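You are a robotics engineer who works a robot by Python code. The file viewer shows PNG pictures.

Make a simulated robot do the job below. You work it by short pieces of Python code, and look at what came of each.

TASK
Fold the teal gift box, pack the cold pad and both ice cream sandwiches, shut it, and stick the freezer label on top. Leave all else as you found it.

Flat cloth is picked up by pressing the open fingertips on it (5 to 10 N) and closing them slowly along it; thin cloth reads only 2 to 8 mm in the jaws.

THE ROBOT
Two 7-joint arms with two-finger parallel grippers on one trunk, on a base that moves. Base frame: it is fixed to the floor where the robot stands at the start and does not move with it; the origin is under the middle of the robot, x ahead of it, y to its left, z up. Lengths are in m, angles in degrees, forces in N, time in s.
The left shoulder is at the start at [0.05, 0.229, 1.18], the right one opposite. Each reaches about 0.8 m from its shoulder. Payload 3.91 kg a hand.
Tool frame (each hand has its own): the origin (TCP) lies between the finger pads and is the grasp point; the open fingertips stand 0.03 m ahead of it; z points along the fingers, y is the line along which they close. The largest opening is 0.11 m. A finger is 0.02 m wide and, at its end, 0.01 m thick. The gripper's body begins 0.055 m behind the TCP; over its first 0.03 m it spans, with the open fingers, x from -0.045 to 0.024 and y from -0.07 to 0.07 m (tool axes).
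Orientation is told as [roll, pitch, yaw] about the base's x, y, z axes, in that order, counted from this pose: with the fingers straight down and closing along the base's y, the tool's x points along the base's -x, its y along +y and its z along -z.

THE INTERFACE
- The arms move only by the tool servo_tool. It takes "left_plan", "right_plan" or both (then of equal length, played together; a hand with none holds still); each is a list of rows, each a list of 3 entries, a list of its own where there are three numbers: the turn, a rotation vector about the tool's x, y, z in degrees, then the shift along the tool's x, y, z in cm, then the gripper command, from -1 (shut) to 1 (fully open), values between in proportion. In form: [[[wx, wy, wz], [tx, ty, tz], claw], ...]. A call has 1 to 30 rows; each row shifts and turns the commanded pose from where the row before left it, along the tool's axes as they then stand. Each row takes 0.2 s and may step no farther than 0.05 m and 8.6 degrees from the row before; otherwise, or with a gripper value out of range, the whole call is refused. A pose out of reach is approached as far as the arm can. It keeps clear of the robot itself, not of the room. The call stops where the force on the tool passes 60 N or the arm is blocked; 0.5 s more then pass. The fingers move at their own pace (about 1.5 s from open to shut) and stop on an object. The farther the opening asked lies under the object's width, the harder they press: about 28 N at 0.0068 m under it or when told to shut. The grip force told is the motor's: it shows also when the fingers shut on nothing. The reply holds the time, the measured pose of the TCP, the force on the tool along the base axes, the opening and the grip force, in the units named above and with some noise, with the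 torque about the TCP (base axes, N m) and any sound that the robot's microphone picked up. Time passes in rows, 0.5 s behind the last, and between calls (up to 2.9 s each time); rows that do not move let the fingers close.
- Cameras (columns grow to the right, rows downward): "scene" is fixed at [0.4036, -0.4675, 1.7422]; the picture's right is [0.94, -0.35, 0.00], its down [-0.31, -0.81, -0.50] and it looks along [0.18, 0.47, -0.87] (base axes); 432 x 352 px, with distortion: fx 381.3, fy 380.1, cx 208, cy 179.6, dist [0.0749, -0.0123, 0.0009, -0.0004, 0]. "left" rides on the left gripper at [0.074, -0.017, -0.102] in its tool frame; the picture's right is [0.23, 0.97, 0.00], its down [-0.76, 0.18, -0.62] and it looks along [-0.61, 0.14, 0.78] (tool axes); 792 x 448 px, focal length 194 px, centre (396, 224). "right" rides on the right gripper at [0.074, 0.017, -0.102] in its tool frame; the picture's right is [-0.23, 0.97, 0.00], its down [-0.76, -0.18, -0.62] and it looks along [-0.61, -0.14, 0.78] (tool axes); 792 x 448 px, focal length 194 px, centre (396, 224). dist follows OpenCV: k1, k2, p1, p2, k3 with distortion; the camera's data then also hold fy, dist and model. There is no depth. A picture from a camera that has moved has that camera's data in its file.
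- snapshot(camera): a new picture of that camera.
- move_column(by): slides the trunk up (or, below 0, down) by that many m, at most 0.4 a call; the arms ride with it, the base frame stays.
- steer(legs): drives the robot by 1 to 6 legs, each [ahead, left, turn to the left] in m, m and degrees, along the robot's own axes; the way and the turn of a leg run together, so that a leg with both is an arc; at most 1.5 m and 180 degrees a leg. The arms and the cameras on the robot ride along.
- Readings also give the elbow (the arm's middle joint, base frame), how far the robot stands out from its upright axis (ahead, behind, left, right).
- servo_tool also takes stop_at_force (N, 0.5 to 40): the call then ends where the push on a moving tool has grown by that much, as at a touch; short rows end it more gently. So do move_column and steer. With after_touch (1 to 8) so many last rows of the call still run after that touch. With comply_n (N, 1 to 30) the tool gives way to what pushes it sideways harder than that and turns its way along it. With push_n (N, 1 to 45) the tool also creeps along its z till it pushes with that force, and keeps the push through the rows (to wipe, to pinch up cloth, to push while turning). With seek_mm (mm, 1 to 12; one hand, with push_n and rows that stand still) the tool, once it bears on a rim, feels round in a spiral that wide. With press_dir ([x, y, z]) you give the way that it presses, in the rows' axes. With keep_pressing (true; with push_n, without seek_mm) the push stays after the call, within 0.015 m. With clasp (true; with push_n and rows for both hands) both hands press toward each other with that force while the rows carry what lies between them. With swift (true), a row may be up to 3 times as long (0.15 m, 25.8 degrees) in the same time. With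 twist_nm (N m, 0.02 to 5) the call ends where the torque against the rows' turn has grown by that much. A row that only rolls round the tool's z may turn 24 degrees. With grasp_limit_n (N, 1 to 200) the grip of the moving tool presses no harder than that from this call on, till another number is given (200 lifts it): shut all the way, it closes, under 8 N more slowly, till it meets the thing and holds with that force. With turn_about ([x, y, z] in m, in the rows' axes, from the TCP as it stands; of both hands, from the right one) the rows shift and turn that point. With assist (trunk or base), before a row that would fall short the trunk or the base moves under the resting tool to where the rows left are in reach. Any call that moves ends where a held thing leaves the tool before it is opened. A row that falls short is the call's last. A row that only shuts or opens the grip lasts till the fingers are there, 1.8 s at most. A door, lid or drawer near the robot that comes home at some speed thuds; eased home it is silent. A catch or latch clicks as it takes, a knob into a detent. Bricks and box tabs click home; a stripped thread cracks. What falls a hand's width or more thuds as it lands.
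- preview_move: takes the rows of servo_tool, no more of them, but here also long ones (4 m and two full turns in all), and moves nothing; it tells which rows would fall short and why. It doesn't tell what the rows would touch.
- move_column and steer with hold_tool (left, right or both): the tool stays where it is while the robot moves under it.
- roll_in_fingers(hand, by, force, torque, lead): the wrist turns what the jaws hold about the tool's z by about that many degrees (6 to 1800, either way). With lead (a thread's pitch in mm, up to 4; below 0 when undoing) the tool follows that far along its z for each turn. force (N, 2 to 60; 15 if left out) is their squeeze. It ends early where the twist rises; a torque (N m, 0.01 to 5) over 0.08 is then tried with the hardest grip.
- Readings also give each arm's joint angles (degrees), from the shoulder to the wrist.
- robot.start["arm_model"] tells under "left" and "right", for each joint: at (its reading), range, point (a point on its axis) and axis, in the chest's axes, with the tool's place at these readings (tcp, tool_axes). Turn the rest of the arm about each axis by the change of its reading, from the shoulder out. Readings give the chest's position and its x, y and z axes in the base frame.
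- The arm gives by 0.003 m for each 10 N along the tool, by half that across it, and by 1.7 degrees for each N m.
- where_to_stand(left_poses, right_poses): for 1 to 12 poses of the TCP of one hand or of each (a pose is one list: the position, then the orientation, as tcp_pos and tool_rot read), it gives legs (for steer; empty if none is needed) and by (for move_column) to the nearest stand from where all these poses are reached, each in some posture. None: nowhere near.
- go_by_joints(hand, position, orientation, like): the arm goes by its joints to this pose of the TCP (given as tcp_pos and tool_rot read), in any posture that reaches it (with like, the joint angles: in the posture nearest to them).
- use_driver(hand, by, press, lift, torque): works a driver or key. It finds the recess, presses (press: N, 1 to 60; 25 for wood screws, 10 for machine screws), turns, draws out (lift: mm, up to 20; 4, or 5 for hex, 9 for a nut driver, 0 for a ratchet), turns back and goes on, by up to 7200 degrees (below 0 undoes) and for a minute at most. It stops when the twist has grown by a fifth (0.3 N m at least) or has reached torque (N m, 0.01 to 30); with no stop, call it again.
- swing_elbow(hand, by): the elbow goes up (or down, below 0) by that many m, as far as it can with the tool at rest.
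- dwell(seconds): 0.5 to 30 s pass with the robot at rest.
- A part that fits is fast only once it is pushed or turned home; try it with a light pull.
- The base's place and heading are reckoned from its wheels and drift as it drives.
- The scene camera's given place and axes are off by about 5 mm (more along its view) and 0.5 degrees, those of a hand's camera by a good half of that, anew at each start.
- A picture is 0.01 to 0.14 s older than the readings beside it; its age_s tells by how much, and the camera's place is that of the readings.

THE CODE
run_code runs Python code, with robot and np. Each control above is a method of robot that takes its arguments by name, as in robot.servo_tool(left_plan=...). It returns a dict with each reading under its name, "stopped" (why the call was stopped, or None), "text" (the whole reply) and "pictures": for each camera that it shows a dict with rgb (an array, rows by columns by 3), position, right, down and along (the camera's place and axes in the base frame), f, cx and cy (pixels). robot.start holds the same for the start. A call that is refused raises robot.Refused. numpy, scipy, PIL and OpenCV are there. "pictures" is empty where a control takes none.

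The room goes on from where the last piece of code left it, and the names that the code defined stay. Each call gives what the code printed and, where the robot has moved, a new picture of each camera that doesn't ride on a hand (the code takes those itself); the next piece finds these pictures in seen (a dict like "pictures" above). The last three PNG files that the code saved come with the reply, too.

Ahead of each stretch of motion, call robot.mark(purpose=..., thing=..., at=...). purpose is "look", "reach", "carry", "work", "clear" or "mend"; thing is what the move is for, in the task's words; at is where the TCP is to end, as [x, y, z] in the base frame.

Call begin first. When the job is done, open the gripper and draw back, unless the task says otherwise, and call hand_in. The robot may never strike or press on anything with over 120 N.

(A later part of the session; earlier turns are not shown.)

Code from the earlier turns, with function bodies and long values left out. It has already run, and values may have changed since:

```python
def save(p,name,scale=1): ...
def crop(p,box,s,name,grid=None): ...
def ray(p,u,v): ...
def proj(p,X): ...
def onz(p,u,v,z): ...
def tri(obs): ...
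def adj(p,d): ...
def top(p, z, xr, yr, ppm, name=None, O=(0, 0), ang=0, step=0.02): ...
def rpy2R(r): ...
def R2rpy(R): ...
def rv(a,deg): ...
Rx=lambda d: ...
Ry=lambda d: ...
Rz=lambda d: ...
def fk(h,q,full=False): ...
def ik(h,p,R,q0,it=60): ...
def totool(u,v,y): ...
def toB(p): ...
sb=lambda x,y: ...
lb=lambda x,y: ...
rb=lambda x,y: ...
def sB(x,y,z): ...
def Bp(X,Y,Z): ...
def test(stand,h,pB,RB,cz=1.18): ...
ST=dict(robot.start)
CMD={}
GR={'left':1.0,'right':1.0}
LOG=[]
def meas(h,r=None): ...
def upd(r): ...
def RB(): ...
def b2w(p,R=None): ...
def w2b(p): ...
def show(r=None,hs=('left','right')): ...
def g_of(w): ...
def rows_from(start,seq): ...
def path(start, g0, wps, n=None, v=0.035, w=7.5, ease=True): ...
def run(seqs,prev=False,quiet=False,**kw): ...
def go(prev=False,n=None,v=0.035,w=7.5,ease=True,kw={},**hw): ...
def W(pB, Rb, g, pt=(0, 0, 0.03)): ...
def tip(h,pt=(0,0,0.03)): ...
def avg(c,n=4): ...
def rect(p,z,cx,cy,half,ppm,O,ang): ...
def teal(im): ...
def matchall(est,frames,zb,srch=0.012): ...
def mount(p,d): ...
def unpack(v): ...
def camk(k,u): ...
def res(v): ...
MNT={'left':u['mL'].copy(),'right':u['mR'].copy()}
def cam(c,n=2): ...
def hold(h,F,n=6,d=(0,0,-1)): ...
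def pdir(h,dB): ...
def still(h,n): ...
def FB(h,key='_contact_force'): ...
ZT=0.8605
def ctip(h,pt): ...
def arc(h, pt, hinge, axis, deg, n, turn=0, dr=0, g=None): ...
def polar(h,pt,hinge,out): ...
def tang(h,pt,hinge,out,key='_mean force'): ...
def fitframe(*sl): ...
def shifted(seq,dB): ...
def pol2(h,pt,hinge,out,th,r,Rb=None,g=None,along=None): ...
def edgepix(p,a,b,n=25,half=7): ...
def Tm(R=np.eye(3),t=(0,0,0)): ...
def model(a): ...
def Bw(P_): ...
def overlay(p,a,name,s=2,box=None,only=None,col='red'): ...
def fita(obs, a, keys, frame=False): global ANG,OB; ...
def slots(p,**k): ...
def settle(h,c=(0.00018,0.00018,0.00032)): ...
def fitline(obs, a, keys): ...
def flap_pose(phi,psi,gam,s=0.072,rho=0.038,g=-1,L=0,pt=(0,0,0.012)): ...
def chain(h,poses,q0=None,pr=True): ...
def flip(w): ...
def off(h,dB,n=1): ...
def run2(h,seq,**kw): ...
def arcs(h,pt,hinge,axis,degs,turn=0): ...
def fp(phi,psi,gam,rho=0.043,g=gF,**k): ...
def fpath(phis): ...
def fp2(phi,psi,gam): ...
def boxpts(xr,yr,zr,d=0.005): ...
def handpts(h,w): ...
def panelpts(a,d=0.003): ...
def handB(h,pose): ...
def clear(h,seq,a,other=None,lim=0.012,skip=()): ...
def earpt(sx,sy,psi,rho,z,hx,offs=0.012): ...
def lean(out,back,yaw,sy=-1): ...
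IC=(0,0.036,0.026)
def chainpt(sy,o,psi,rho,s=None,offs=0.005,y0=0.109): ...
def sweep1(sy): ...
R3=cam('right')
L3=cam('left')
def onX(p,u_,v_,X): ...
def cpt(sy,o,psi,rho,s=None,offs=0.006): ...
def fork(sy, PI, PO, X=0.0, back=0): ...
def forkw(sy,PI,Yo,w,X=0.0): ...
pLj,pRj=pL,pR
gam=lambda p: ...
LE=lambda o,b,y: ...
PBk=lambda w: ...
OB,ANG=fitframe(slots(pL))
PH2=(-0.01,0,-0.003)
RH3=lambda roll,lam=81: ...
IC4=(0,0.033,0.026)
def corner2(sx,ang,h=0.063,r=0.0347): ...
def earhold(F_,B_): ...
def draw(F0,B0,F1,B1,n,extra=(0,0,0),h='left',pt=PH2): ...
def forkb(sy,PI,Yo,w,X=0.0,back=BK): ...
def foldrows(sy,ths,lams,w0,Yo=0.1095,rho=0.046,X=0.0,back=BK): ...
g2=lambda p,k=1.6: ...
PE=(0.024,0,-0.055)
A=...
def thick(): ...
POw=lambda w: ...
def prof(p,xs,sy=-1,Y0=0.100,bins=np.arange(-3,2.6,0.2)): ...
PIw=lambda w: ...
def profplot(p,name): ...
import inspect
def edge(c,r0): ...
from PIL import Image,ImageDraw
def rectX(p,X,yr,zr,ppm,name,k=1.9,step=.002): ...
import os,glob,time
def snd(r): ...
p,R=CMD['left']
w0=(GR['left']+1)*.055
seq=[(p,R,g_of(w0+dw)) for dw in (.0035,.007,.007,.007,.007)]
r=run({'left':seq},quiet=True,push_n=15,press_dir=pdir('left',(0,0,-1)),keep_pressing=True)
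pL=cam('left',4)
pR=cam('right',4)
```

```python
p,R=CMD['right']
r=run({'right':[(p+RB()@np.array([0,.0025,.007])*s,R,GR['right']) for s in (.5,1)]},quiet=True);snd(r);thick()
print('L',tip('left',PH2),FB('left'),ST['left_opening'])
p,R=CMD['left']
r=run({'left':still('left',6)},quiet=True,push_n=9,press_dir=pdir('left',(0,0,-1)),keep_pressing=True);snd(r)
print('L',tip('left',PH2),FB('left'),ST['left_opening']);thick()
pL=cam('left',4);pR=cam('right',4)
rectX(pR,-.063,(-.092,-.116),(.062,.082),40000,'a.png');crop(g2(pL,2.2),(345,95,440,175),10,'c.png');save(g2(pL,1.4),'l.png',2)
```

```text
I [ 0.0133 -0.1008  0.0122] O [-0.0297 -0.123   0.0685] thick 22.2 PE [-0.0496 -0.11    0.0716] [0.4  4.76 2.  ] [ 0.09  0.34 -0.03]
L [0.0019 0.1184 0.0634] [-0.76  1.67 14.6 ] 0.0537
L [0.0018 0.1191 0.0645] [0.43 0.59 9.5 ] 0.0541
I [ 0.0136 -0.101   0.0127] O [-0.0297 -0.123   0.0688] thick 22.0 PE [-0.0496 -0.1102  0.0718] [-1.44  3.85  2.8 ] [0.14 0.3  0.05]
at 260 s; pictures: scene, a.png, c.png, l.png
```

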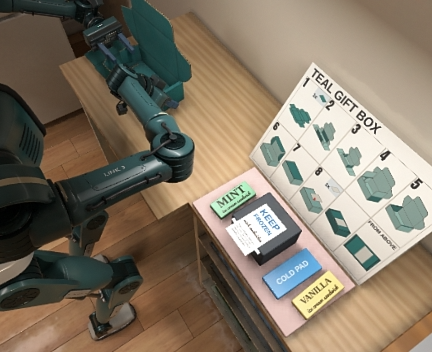

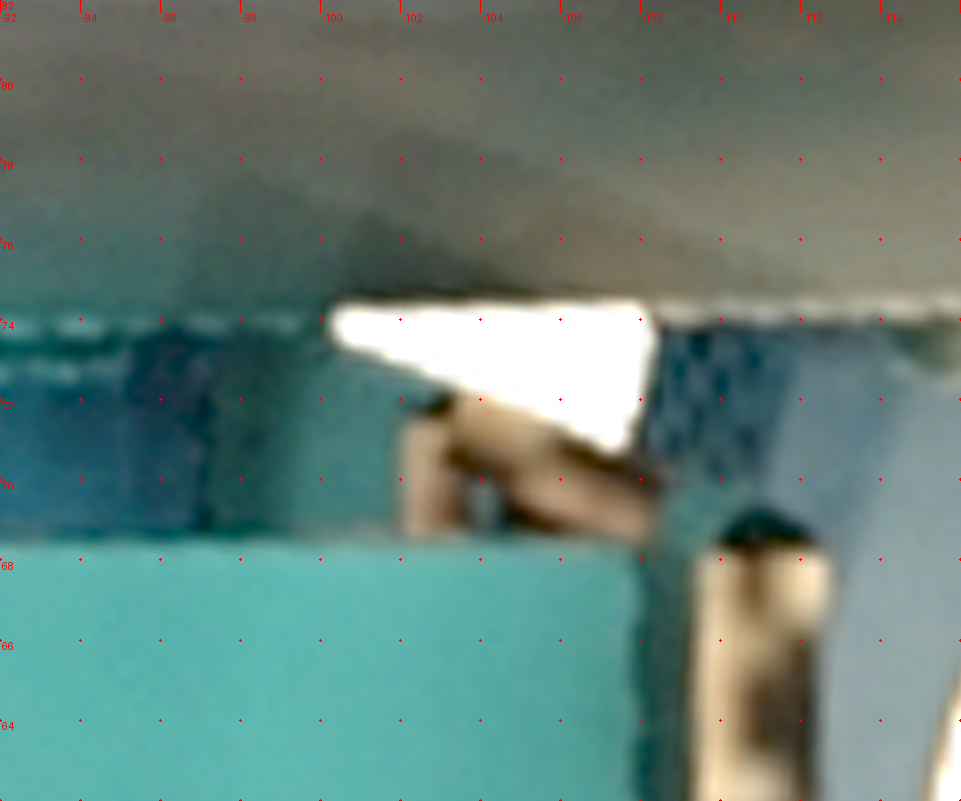

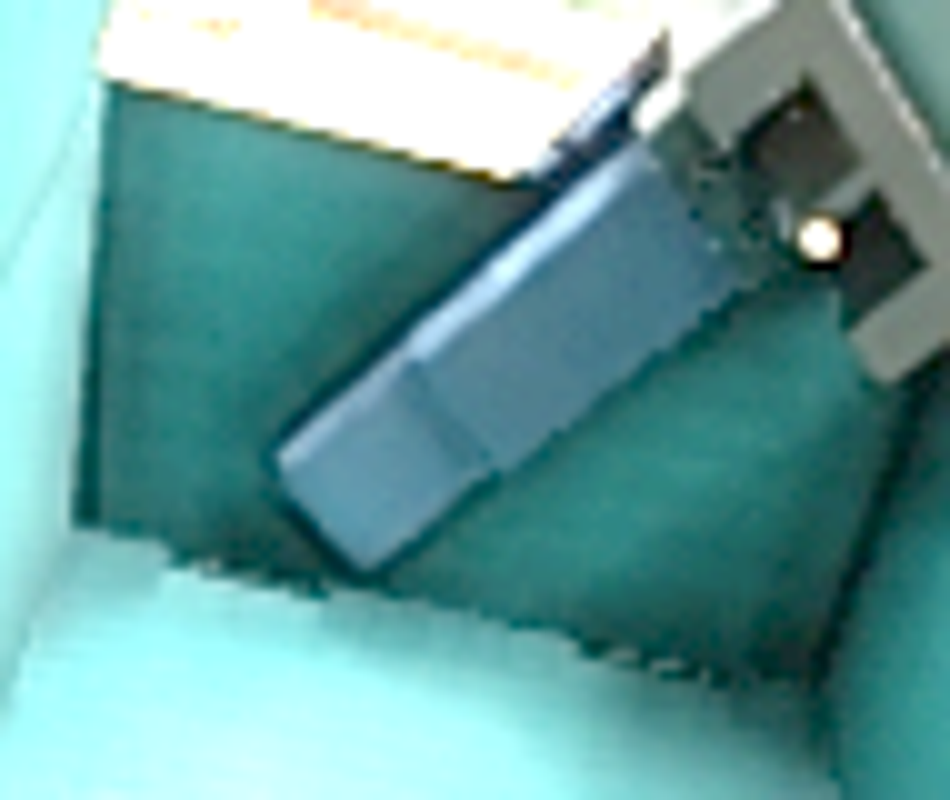

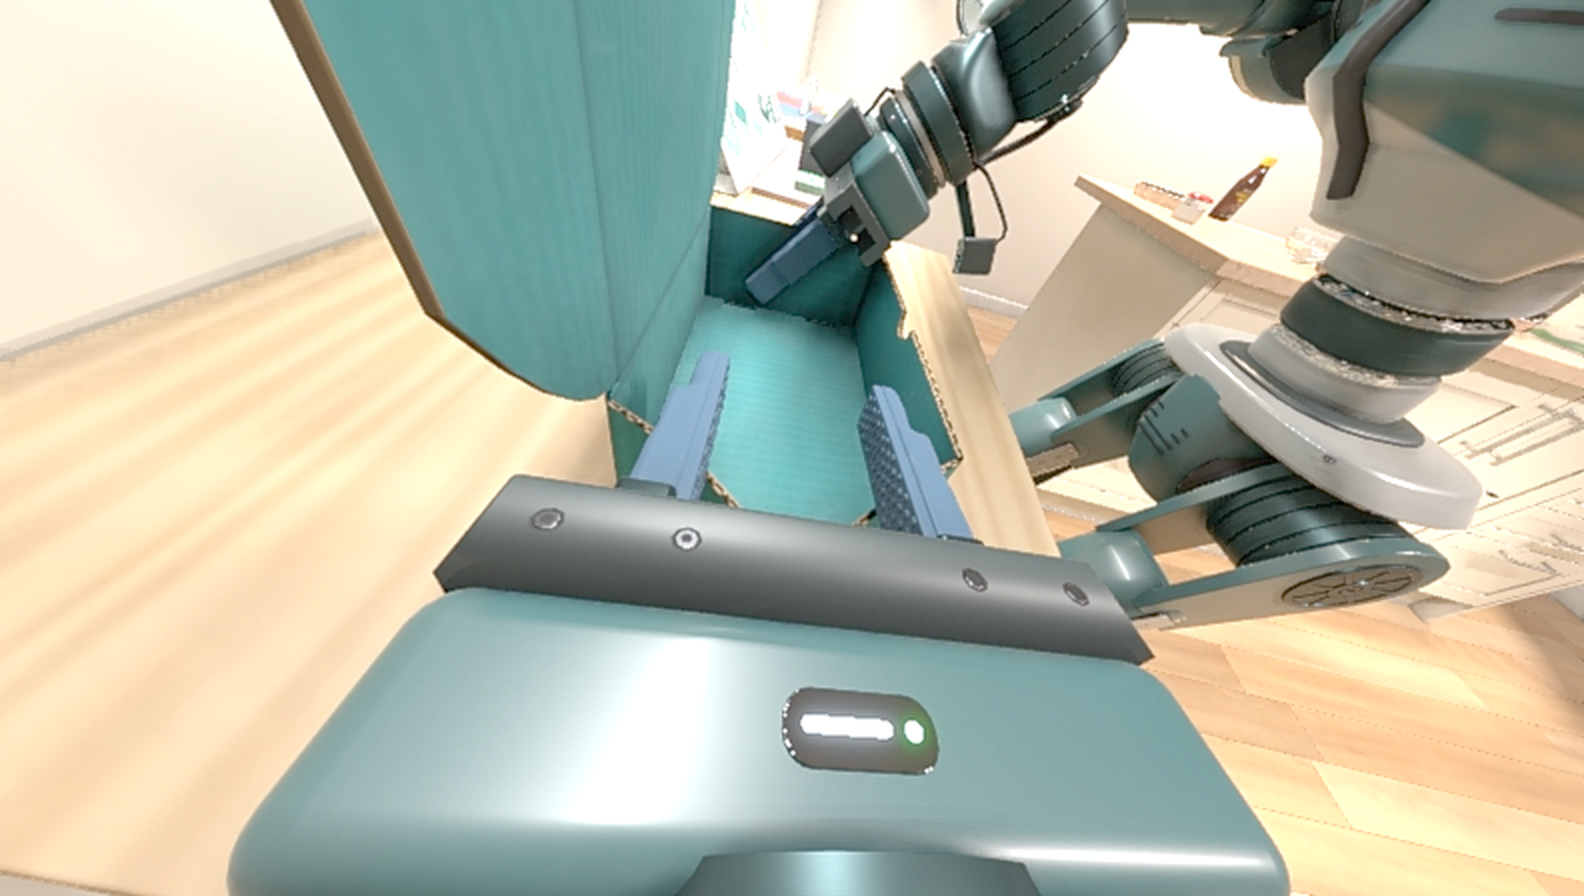

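```python
pR=cam('right',10)
print(MNT['right'])
p,R=meas('right');w=ST['right_opening']
def drawlines(pp,lines,box,s,name,k=1.9):
    im=Image.fromarray(np.clip(g2(pp,k)['rgb'],0,255).astype(np.uint8)).crop(box).resize(((box[2]-box[0])*s,(box[3]-box[1])*s),Image.BICUBIC);D=ImageDraw.Draw(im)
    for P,c in lines:
        uv=np.array([proj(pp,x) for x in P]).reshape(-1,2)
        D.line([((u+.5-box[0])*s,(v+.5-box[1])*s) for u,v in uv],fill=c,width=1)
    im.save(name)
L=[]
for sy in(1,-1):
    for x,c in((.01,'red'),(-.01,'yellow')):
        L.append(([p+R@np.array([x,sy*w/2,z]) for z in(-.05,.03)],c))
drawlines(pR,L,(325,195,475,285),8,'a.png')
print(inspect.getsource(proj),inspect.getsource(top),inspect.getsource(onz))
top(g2(pR,1.3),ZT,(-.09,-.05),(-.13,-.03),9000,'b.png',O=OB,ang=ANG,step=.005)
```

```text
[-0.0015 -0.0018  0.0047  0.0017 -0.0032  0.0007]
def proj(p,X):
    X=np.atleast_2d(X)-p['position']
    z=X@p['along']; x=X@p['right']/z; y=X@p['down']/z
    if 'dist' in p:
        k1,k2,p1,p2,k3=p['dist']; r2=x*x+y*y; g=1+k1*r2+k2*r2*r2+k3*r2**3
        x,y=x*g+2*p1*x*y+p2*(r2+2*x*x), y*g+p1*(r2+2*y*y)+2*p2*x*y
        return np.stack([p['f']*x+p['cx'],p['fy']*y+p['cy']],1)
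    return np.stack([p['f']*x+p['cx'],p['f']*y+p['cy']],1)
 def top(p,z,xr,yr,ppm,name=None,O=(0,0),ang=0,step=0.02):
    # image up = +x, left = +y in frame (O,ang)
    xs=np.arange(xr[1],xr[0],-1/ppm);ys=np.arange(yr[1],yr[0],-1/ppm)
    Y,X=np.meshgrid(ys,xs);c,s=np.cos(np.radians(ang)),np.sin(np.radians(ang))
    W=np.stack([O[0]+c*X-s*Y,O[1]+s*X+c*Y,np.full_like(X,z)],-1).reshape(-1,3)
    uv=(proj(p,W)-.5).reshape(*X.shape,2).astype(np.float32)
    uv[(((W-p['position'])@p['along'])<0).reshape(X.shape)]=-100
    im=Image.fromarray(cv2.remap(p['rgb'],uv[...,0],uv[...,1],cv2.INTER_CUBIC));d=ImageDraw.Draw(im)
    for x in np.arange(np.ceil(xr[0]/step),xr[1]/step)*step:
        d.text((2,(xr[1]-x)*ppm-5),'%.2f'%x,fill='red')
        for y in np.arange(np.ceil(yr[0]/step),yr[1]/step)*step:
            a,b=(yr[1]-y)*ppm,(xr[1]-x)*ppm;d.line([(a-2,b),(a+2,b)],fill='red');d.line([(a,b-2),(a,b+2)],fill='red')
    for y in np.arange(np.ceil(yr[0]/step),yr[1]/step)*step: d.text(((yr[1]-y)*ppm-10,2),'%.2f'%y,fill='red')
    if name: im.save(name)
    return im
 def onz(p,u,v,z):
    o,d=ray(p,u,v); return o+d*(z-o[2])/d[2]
at 260 s; pictures: a.png, b.png
```

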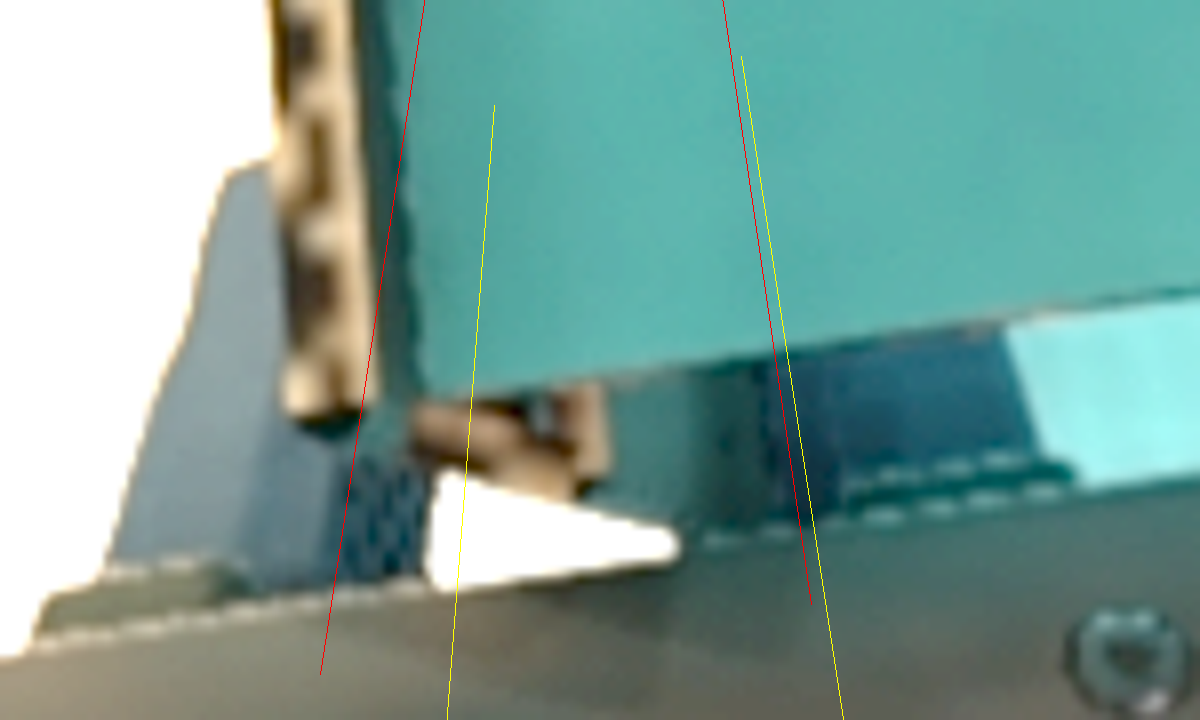

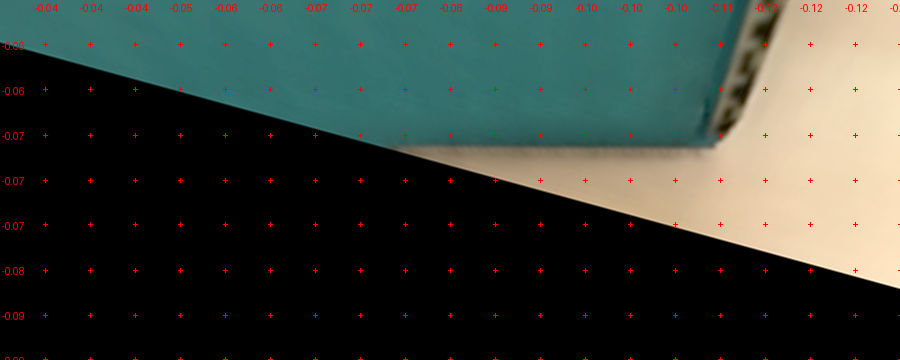

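```python
def wallsL(pL):
    return None
pL0=pL
p,R=CMD['left'];w0=(GR['left']+1)*.055
seq=[(p,R,g_of(w0+dw)) for dw in (0,0,0,0,.002,.004,.004,.004,.004)]
r=run({'left':seq},quiet=True,push_n=4,press_dir=pdir('left',(0,0,-1)),keep_pressing=True);snd(r)
print('L',tip('left',PH2),FB('left'),ST['left_opening']);thick()
pL=cam('left',4);pR=cam('right',4)
rectX(pR,-.063,(-.092,-.116),(.062,.082),40000,'a.png');crop(g2(pL,2.2),(345,95,440,175),10,'c.png');save(g2(pL,1.4),'l.png',2)
```

```text
L [0.0006 0.1183 0.0654] [0.36 0.4  4.  ] 0.0589
I [ 0.0154 -0.1011  0.0131] O [-0.0279 -0.1231  0.0692] thick 22.0 PE [-0.0478 -0.1103  0.0722] [-1.24  1.53  4.4 ] [0.07 0.23 0.08]
at 262 s; pictures: scene, a.png, c.png, l.png
```

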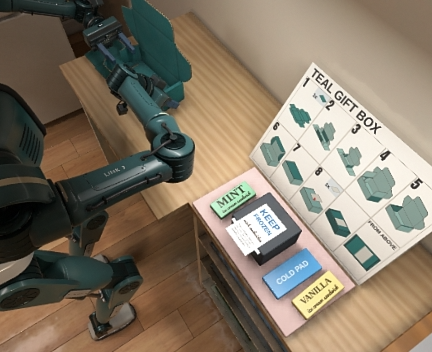

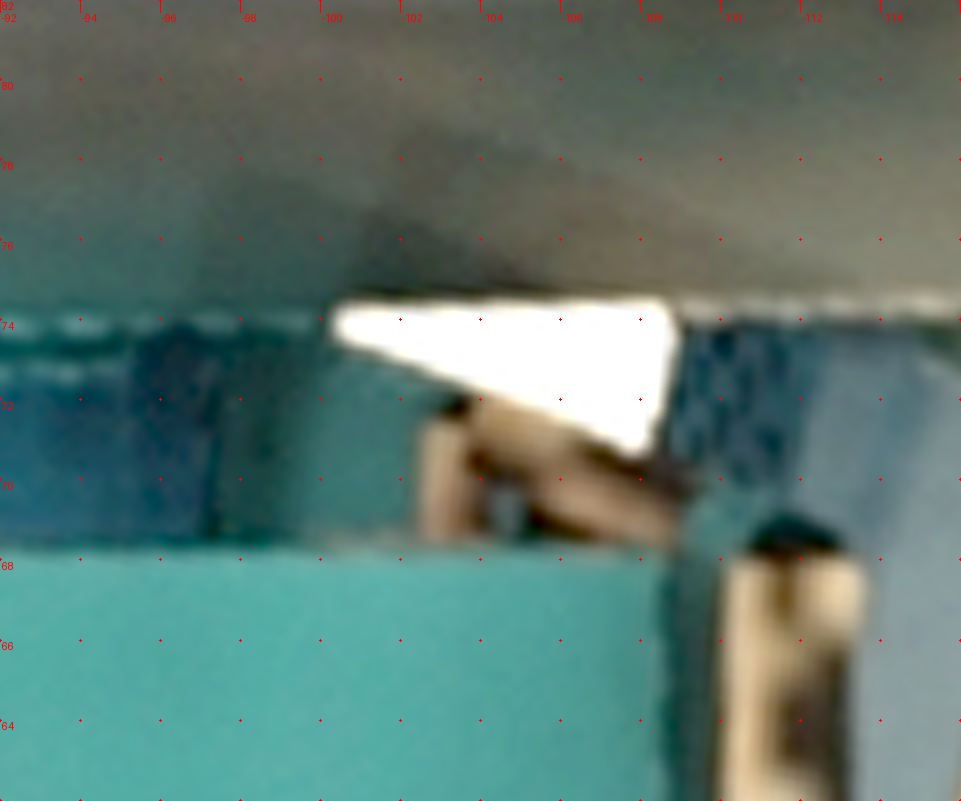

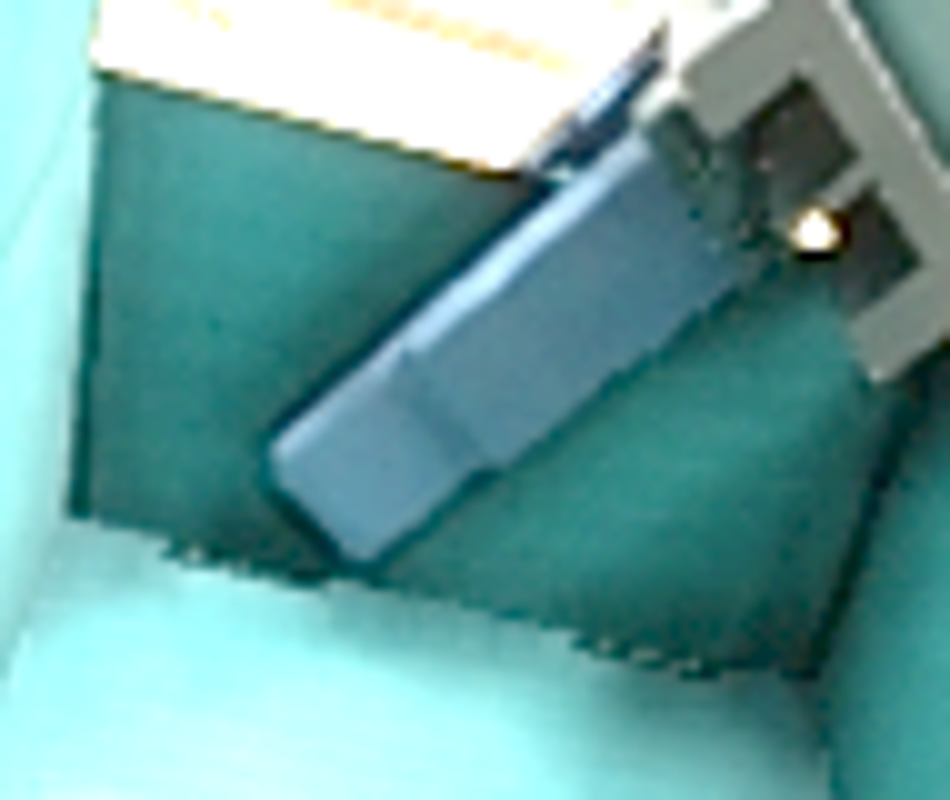

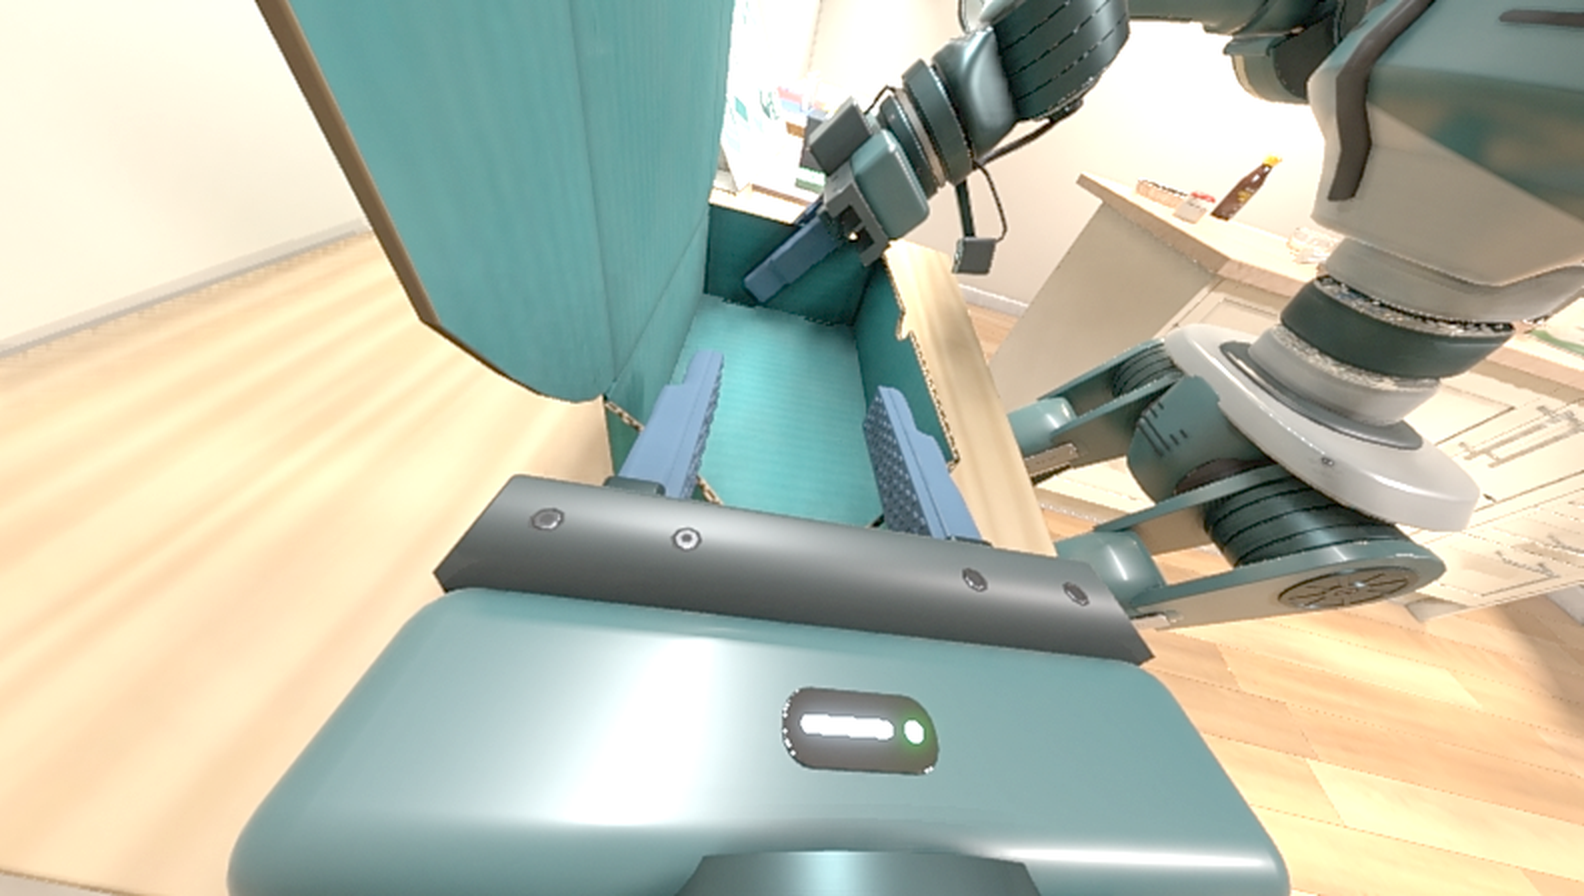

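```python
p,R=CMD['right']
r=run({'right':[(p+RB()@np.array([0,.0055,.005])*s,R,GR['right']) for s in (.5,1)]},quiet=True);snd(r);thick()
print('L',tip('left',PH2),FB('left'),ST['left_opening'])
rr=robot.snapshot(camera='left');print(rr['text'][:600])
pL=cam('left',4);pR=cam('right',4)
rectX(pR,-.063,(-.092,-.116),(.062,.082),40000,'a.png');crop(g2(pL,2.2),(345,95,440,175),10,'c.png')
```

```text
I [ 0.0161 -0.0987  0.0203] O [-0.0275 -0.1196  0.0761] thick 20.9 PE [-0.0474 -0.107   0.079 ] [0.11 1.14 1.  ] [ 0.02 -0.02  0.02]
L [0.0009 0.1184 0.0652] [-0.71  0.37  3.1 ] 0.0589
taken
at 264 s; pictures: scene, a.png, c.png
```

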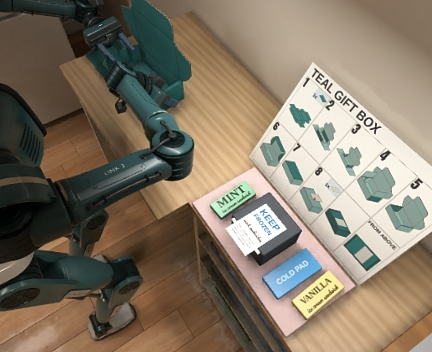

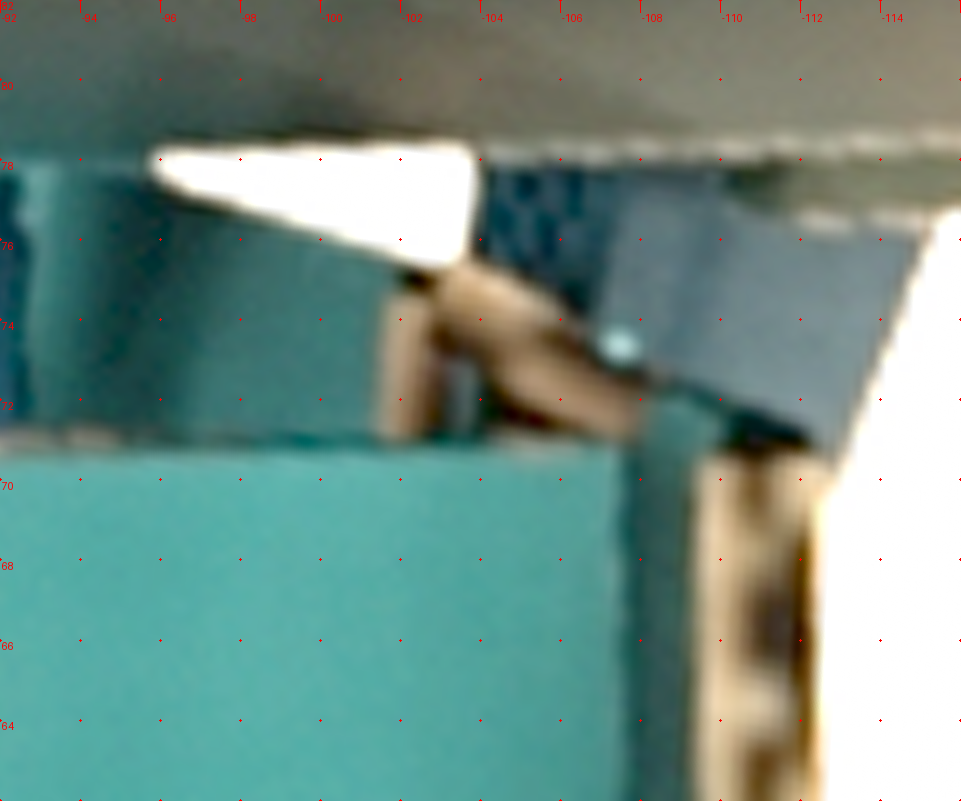

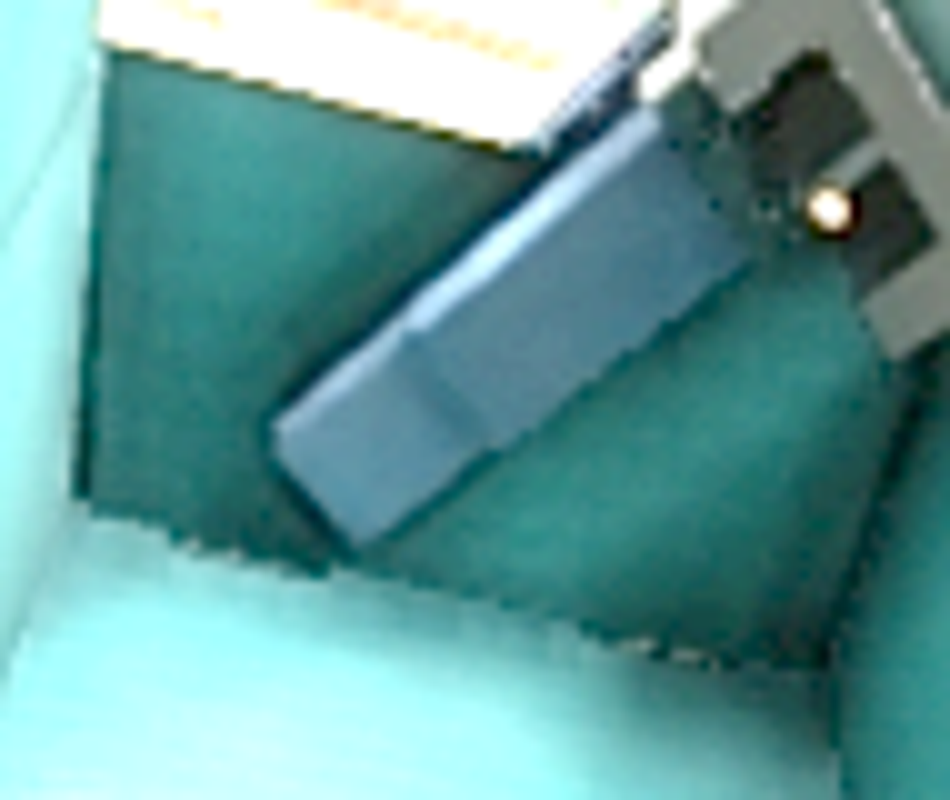

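```python
def tabprof(pL):
    b=pL['rgb'].astype(float)
    # inner wall plane sampling: X along wall, v across
    out={}
    P=lambda X:proj(pL,Bp(X,-.1005,.003))[0]
    u0,u1=P(.06),P(-.06)
    def edge(c,r0):
        col=b[r0-5:r0+6,c,1];d=np.diff(col);i=int(np.argmax(d));lo=col[max(i-2,0)];hi=col[min(i+3,10)]
        seg=np.clip((col[max(i-2,0):i+4]-lo)/(hi-lo),0,1);return r0-5+max(i-2,0)+len(seg)-seg.sum()-.5
    line=lambda c:u0[1]+(c-u0[0])*(u1[1]-u0[1])/(u1[0]-u0[0])
    cs=[c for c in range(int(u0[0]),int(u1[0]))]
    es=np.array([edge(c,int(round(line(c))))-line(c) for c in cs])
    print(' '.join('%d:%.1f'%(c,e) for c,e in zip(cs,es)))
pL=cam('left',12)
tabprof(pL0);tabprof(pL)
b=pL['rgb'].astype(float)
im=np.clip(b[132:172,345:430]*3.2,0,255).astype(np.uint8)
Image.fromarray(im).resize((85*16,40*16),Image.NEAREST).save('c.png')
print(b[144:158,358:382,0].round().astype(int));print(b[153:165,400:422,0].round().astype(int))
print({k:round(float(v),1) for k,v in A.items()})
crop(g2(pL,1.5),(280,80,500,280),5,'d.png')
```

```text
354:-1.9 355:-1.9 356:-1.6 357:-1.7 358:-1.8 359:-1.9 360:-2.0 361:0.0 362:-0.0 363:-0.0 364:-0.3 365:0.1 366:-0.1 367:0.0 368:0.0 369:0.0 370:-0.0 371:0.0 372:0.1 373:-0.1 374:0.2 375:0.1 376:0.2 377:-0.1 378:-1.1 379:-1.4 380:-1.2 381:-1.0 382:-1.3 383:-1.2 384:-1.1 385:-1.1 386:-1.4 387:-1.5 388:-1.0 389:-1.0 390:-1.3 391:-1.2 392:-1.4 393:-0.8 394:-1.0 395:-0.6 396:-0.6 397:-0.8 398:-1.1 399:-1.1 400:-1.2 401:-0.8 402:-0.4 403:0.5 404:0.5 405:0.2 406:-0.2 407:0.2 408:0.2 409:0.9 410:-0.4 411:-0.1 412:-0.5 413:0.9 414:0.8 415:-0.6 416:1.4 417:1.4 418:3.7 419:3.7 420:4.0 421:-0.6 422:-1.0 423:-1.2
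352:-3.6 353:-3.7 354:-2.6 355:-2.8 356:-2.9 357:-2.9 358:-3.1 359:-2.6 360:-2.9 361:-2.3 362:-1.1 363:-1.2 364:-1.0 365:-1.0 366:-1.2 367:-1.4 368:-1.7 369:-1.1 370:-1.2 371:-1.2 372:-1.4 373:-0.9 374:-1.0 375:-1.1 376:-1.0 377:-1.2 378:-2.6 379:-2.7 380:-2.4 381:-2.0 382:-2.2 383:-2.2 384:-2.4 385:-2.6 386:-1.8 387:-2.1 388:-2.1 389:-2.2 390:2.2 391:-1.7 392:-1.9 393:-2.1 394:0.2 395:-1.2 396:-1.2 397:-1.3 398:-0.7 399:2.7 400:-1.5 401:-1.7 402:-1.2 403:-0.8 404:-0.9 405:-0.5 406:-0.8 407:-1.4 408:-1.8 409:-2.3 410:-0.1 411:0.1 412:-1.5 413:-1.5 414:-1.5 415:-0.1 416:-1.3 417:0.0 418:-0.2 419:3.0 420:2.6 421:-2.7 422:-1.6
[[ 5  4  5  4  4  4  3  3  2  2  1  2  2  3  2  0  0  0 11 13 12 13 14 14]
 [ 3  4  4  3  4  4  4  3  2  2  2  3  2  2  3  2  0  0  0 10 13 12 13 14]
 [ 4  1  3  2  3  4  3  2  2  1  2  2  2  2  2  3  3  0  0  1 13 12 12 13]
 [20  8 10  5  3  3  3  2  2  2  1  2  2  1  2  3  3  2  0  0  4 10 11 12]
 [25 25 27 18  1  2  7  3  2  2  2  1  2  2  2  2  2  3  2  0  0  3 10 11]
 [23 24 25 21  9 15 21  5  1  1  5  1  1  1  1  1  1  2  2  1  0  0  6  4]
 [23 24 24 25 28 26 15 13 15 15 20  6  0  0  2  1  1  0  2  1  1  0  1  3]
 [23 25 27 26 32 32 30 31 30 25 21 13 13 11 13  8  2  0  0  0  7  2  2  3]
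 [26 26 26 26 30 31 32 30 29 28 28 30 30 25 23 11  9  7  1  2 16 17 14  8]
 [31 30 30 29 30 31 31 29 28 27 27 29 29 28 27 26 27 25 23 21 18 16 15 15]
 [31 32 32 31 31 31 31 30 29 27 26 28 27 25 24 27 26 24 23 22 18 16 15 16]
 [33 33 33 33 32 32 32 32 31 30 30 30 28 26 24 26 25 23 23 22 20 19 19 19]
 [35 36 35 35 35 34 33 33 33 33 31 30 30 28 26 27 27 26 24 22 21 19 19 19]
 [36 36 36 36 36 35 35 35 35 34 33 32 31 29 28 27 26 26 24 23 22 21 20 19]]
[[ 5  4  4  4  3  4  3  3  3  2  2  2  2  2  2  1  2  2  2  2  2  2]
 [ 5  5  4  4  3  3  3  3  2  2  2  2  2  2  2  2  2  2  2  2  2  1]
 [ 4  4  4  4  2  2  2  2  2  2  2  2  2  2  2  2  2  2  2  2  2  1]
 [ 2  3  4  4  3  2  2  2  2  2  2  2  1  1  1  1  1  1  2  2  2  1]
 [12 11  6  0  1  2  1  2  1  1  2  1  1  1  1  1  1  1  1  1  1  1]
 [14 13 13  3  4  0  0  2  2  5  2  1  1  0  1  1  1  1  1  1  1  0]
 [16 14 14 16 14  5  5 11 12 19  7  0  2  3  2  1  1  1  1  1  1  0]
 [16 15 14 17 16 14 12 11  9  7  0  0 10 12 10  4  2  1  1  1  0  0]
 [16 15 13 15 14 13 11  9  8  5  6  5  5  3  3  0  7  0  0  2  3  3]
 [20 19 17 17 14 12 10  9  7  5  6  6  5  5  5  4  5  4  3  3  2  3]
 [21 20 18 17 15 14 12  9  7  6  7  6  5  5  5  5  5  4  4  3  1  1]
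 [23 21 19 18 16 15 13 11  9  7  8  7  6  6  6  5  5  5  4  4  3  3]]
{'F': 89.8, 'B': 90.7, 'L': 0.0, 'fR': 5.3, 'eBR': 88.0, 'eFR': 88.0, 'oR': 90.0, 'sR': 62.0, 'iR': 118.0, 'eBL': 70.0, 'eFL': 68.0}
at 264 s; pictures: c.png, d.png
```

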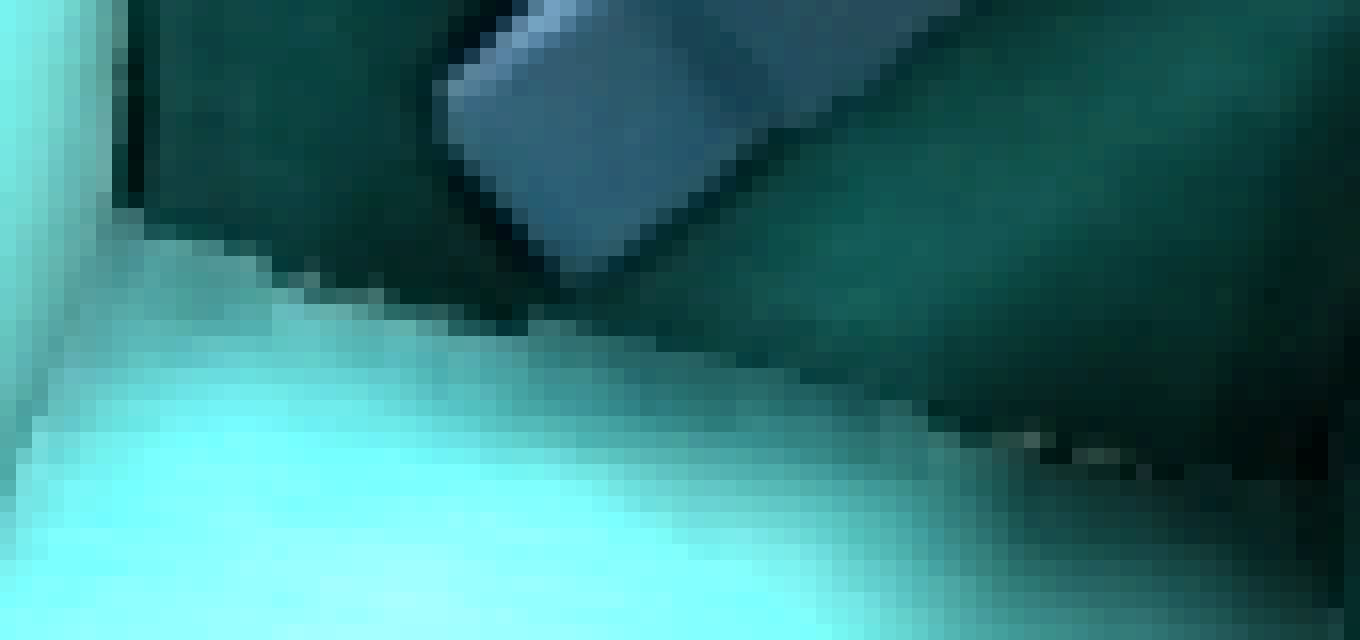

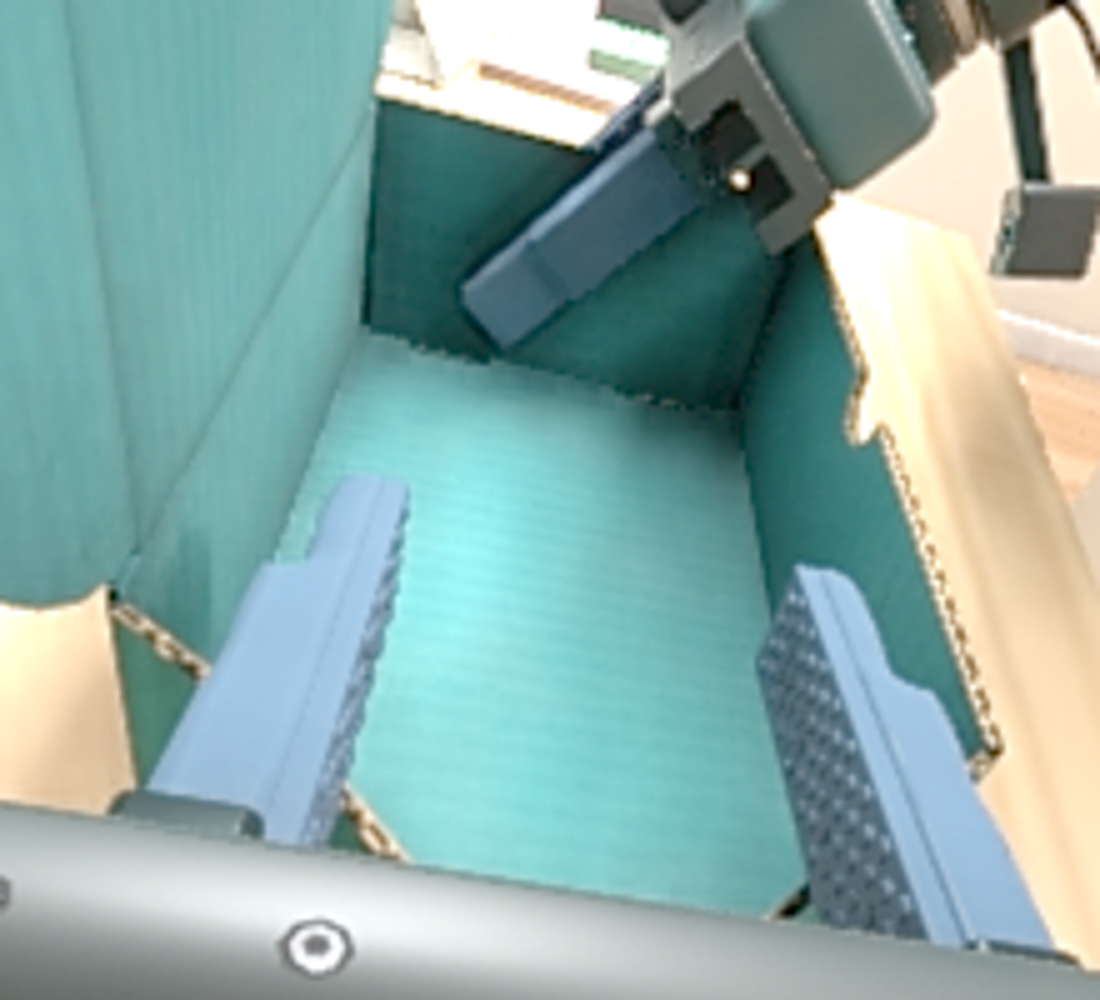

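```python
save(R3,'a.png',2);save(pLj,'b.png',2);save(L3,'c.png',2)
```

```text
at 264 s; pictures: a.png, b.png, c.png
```

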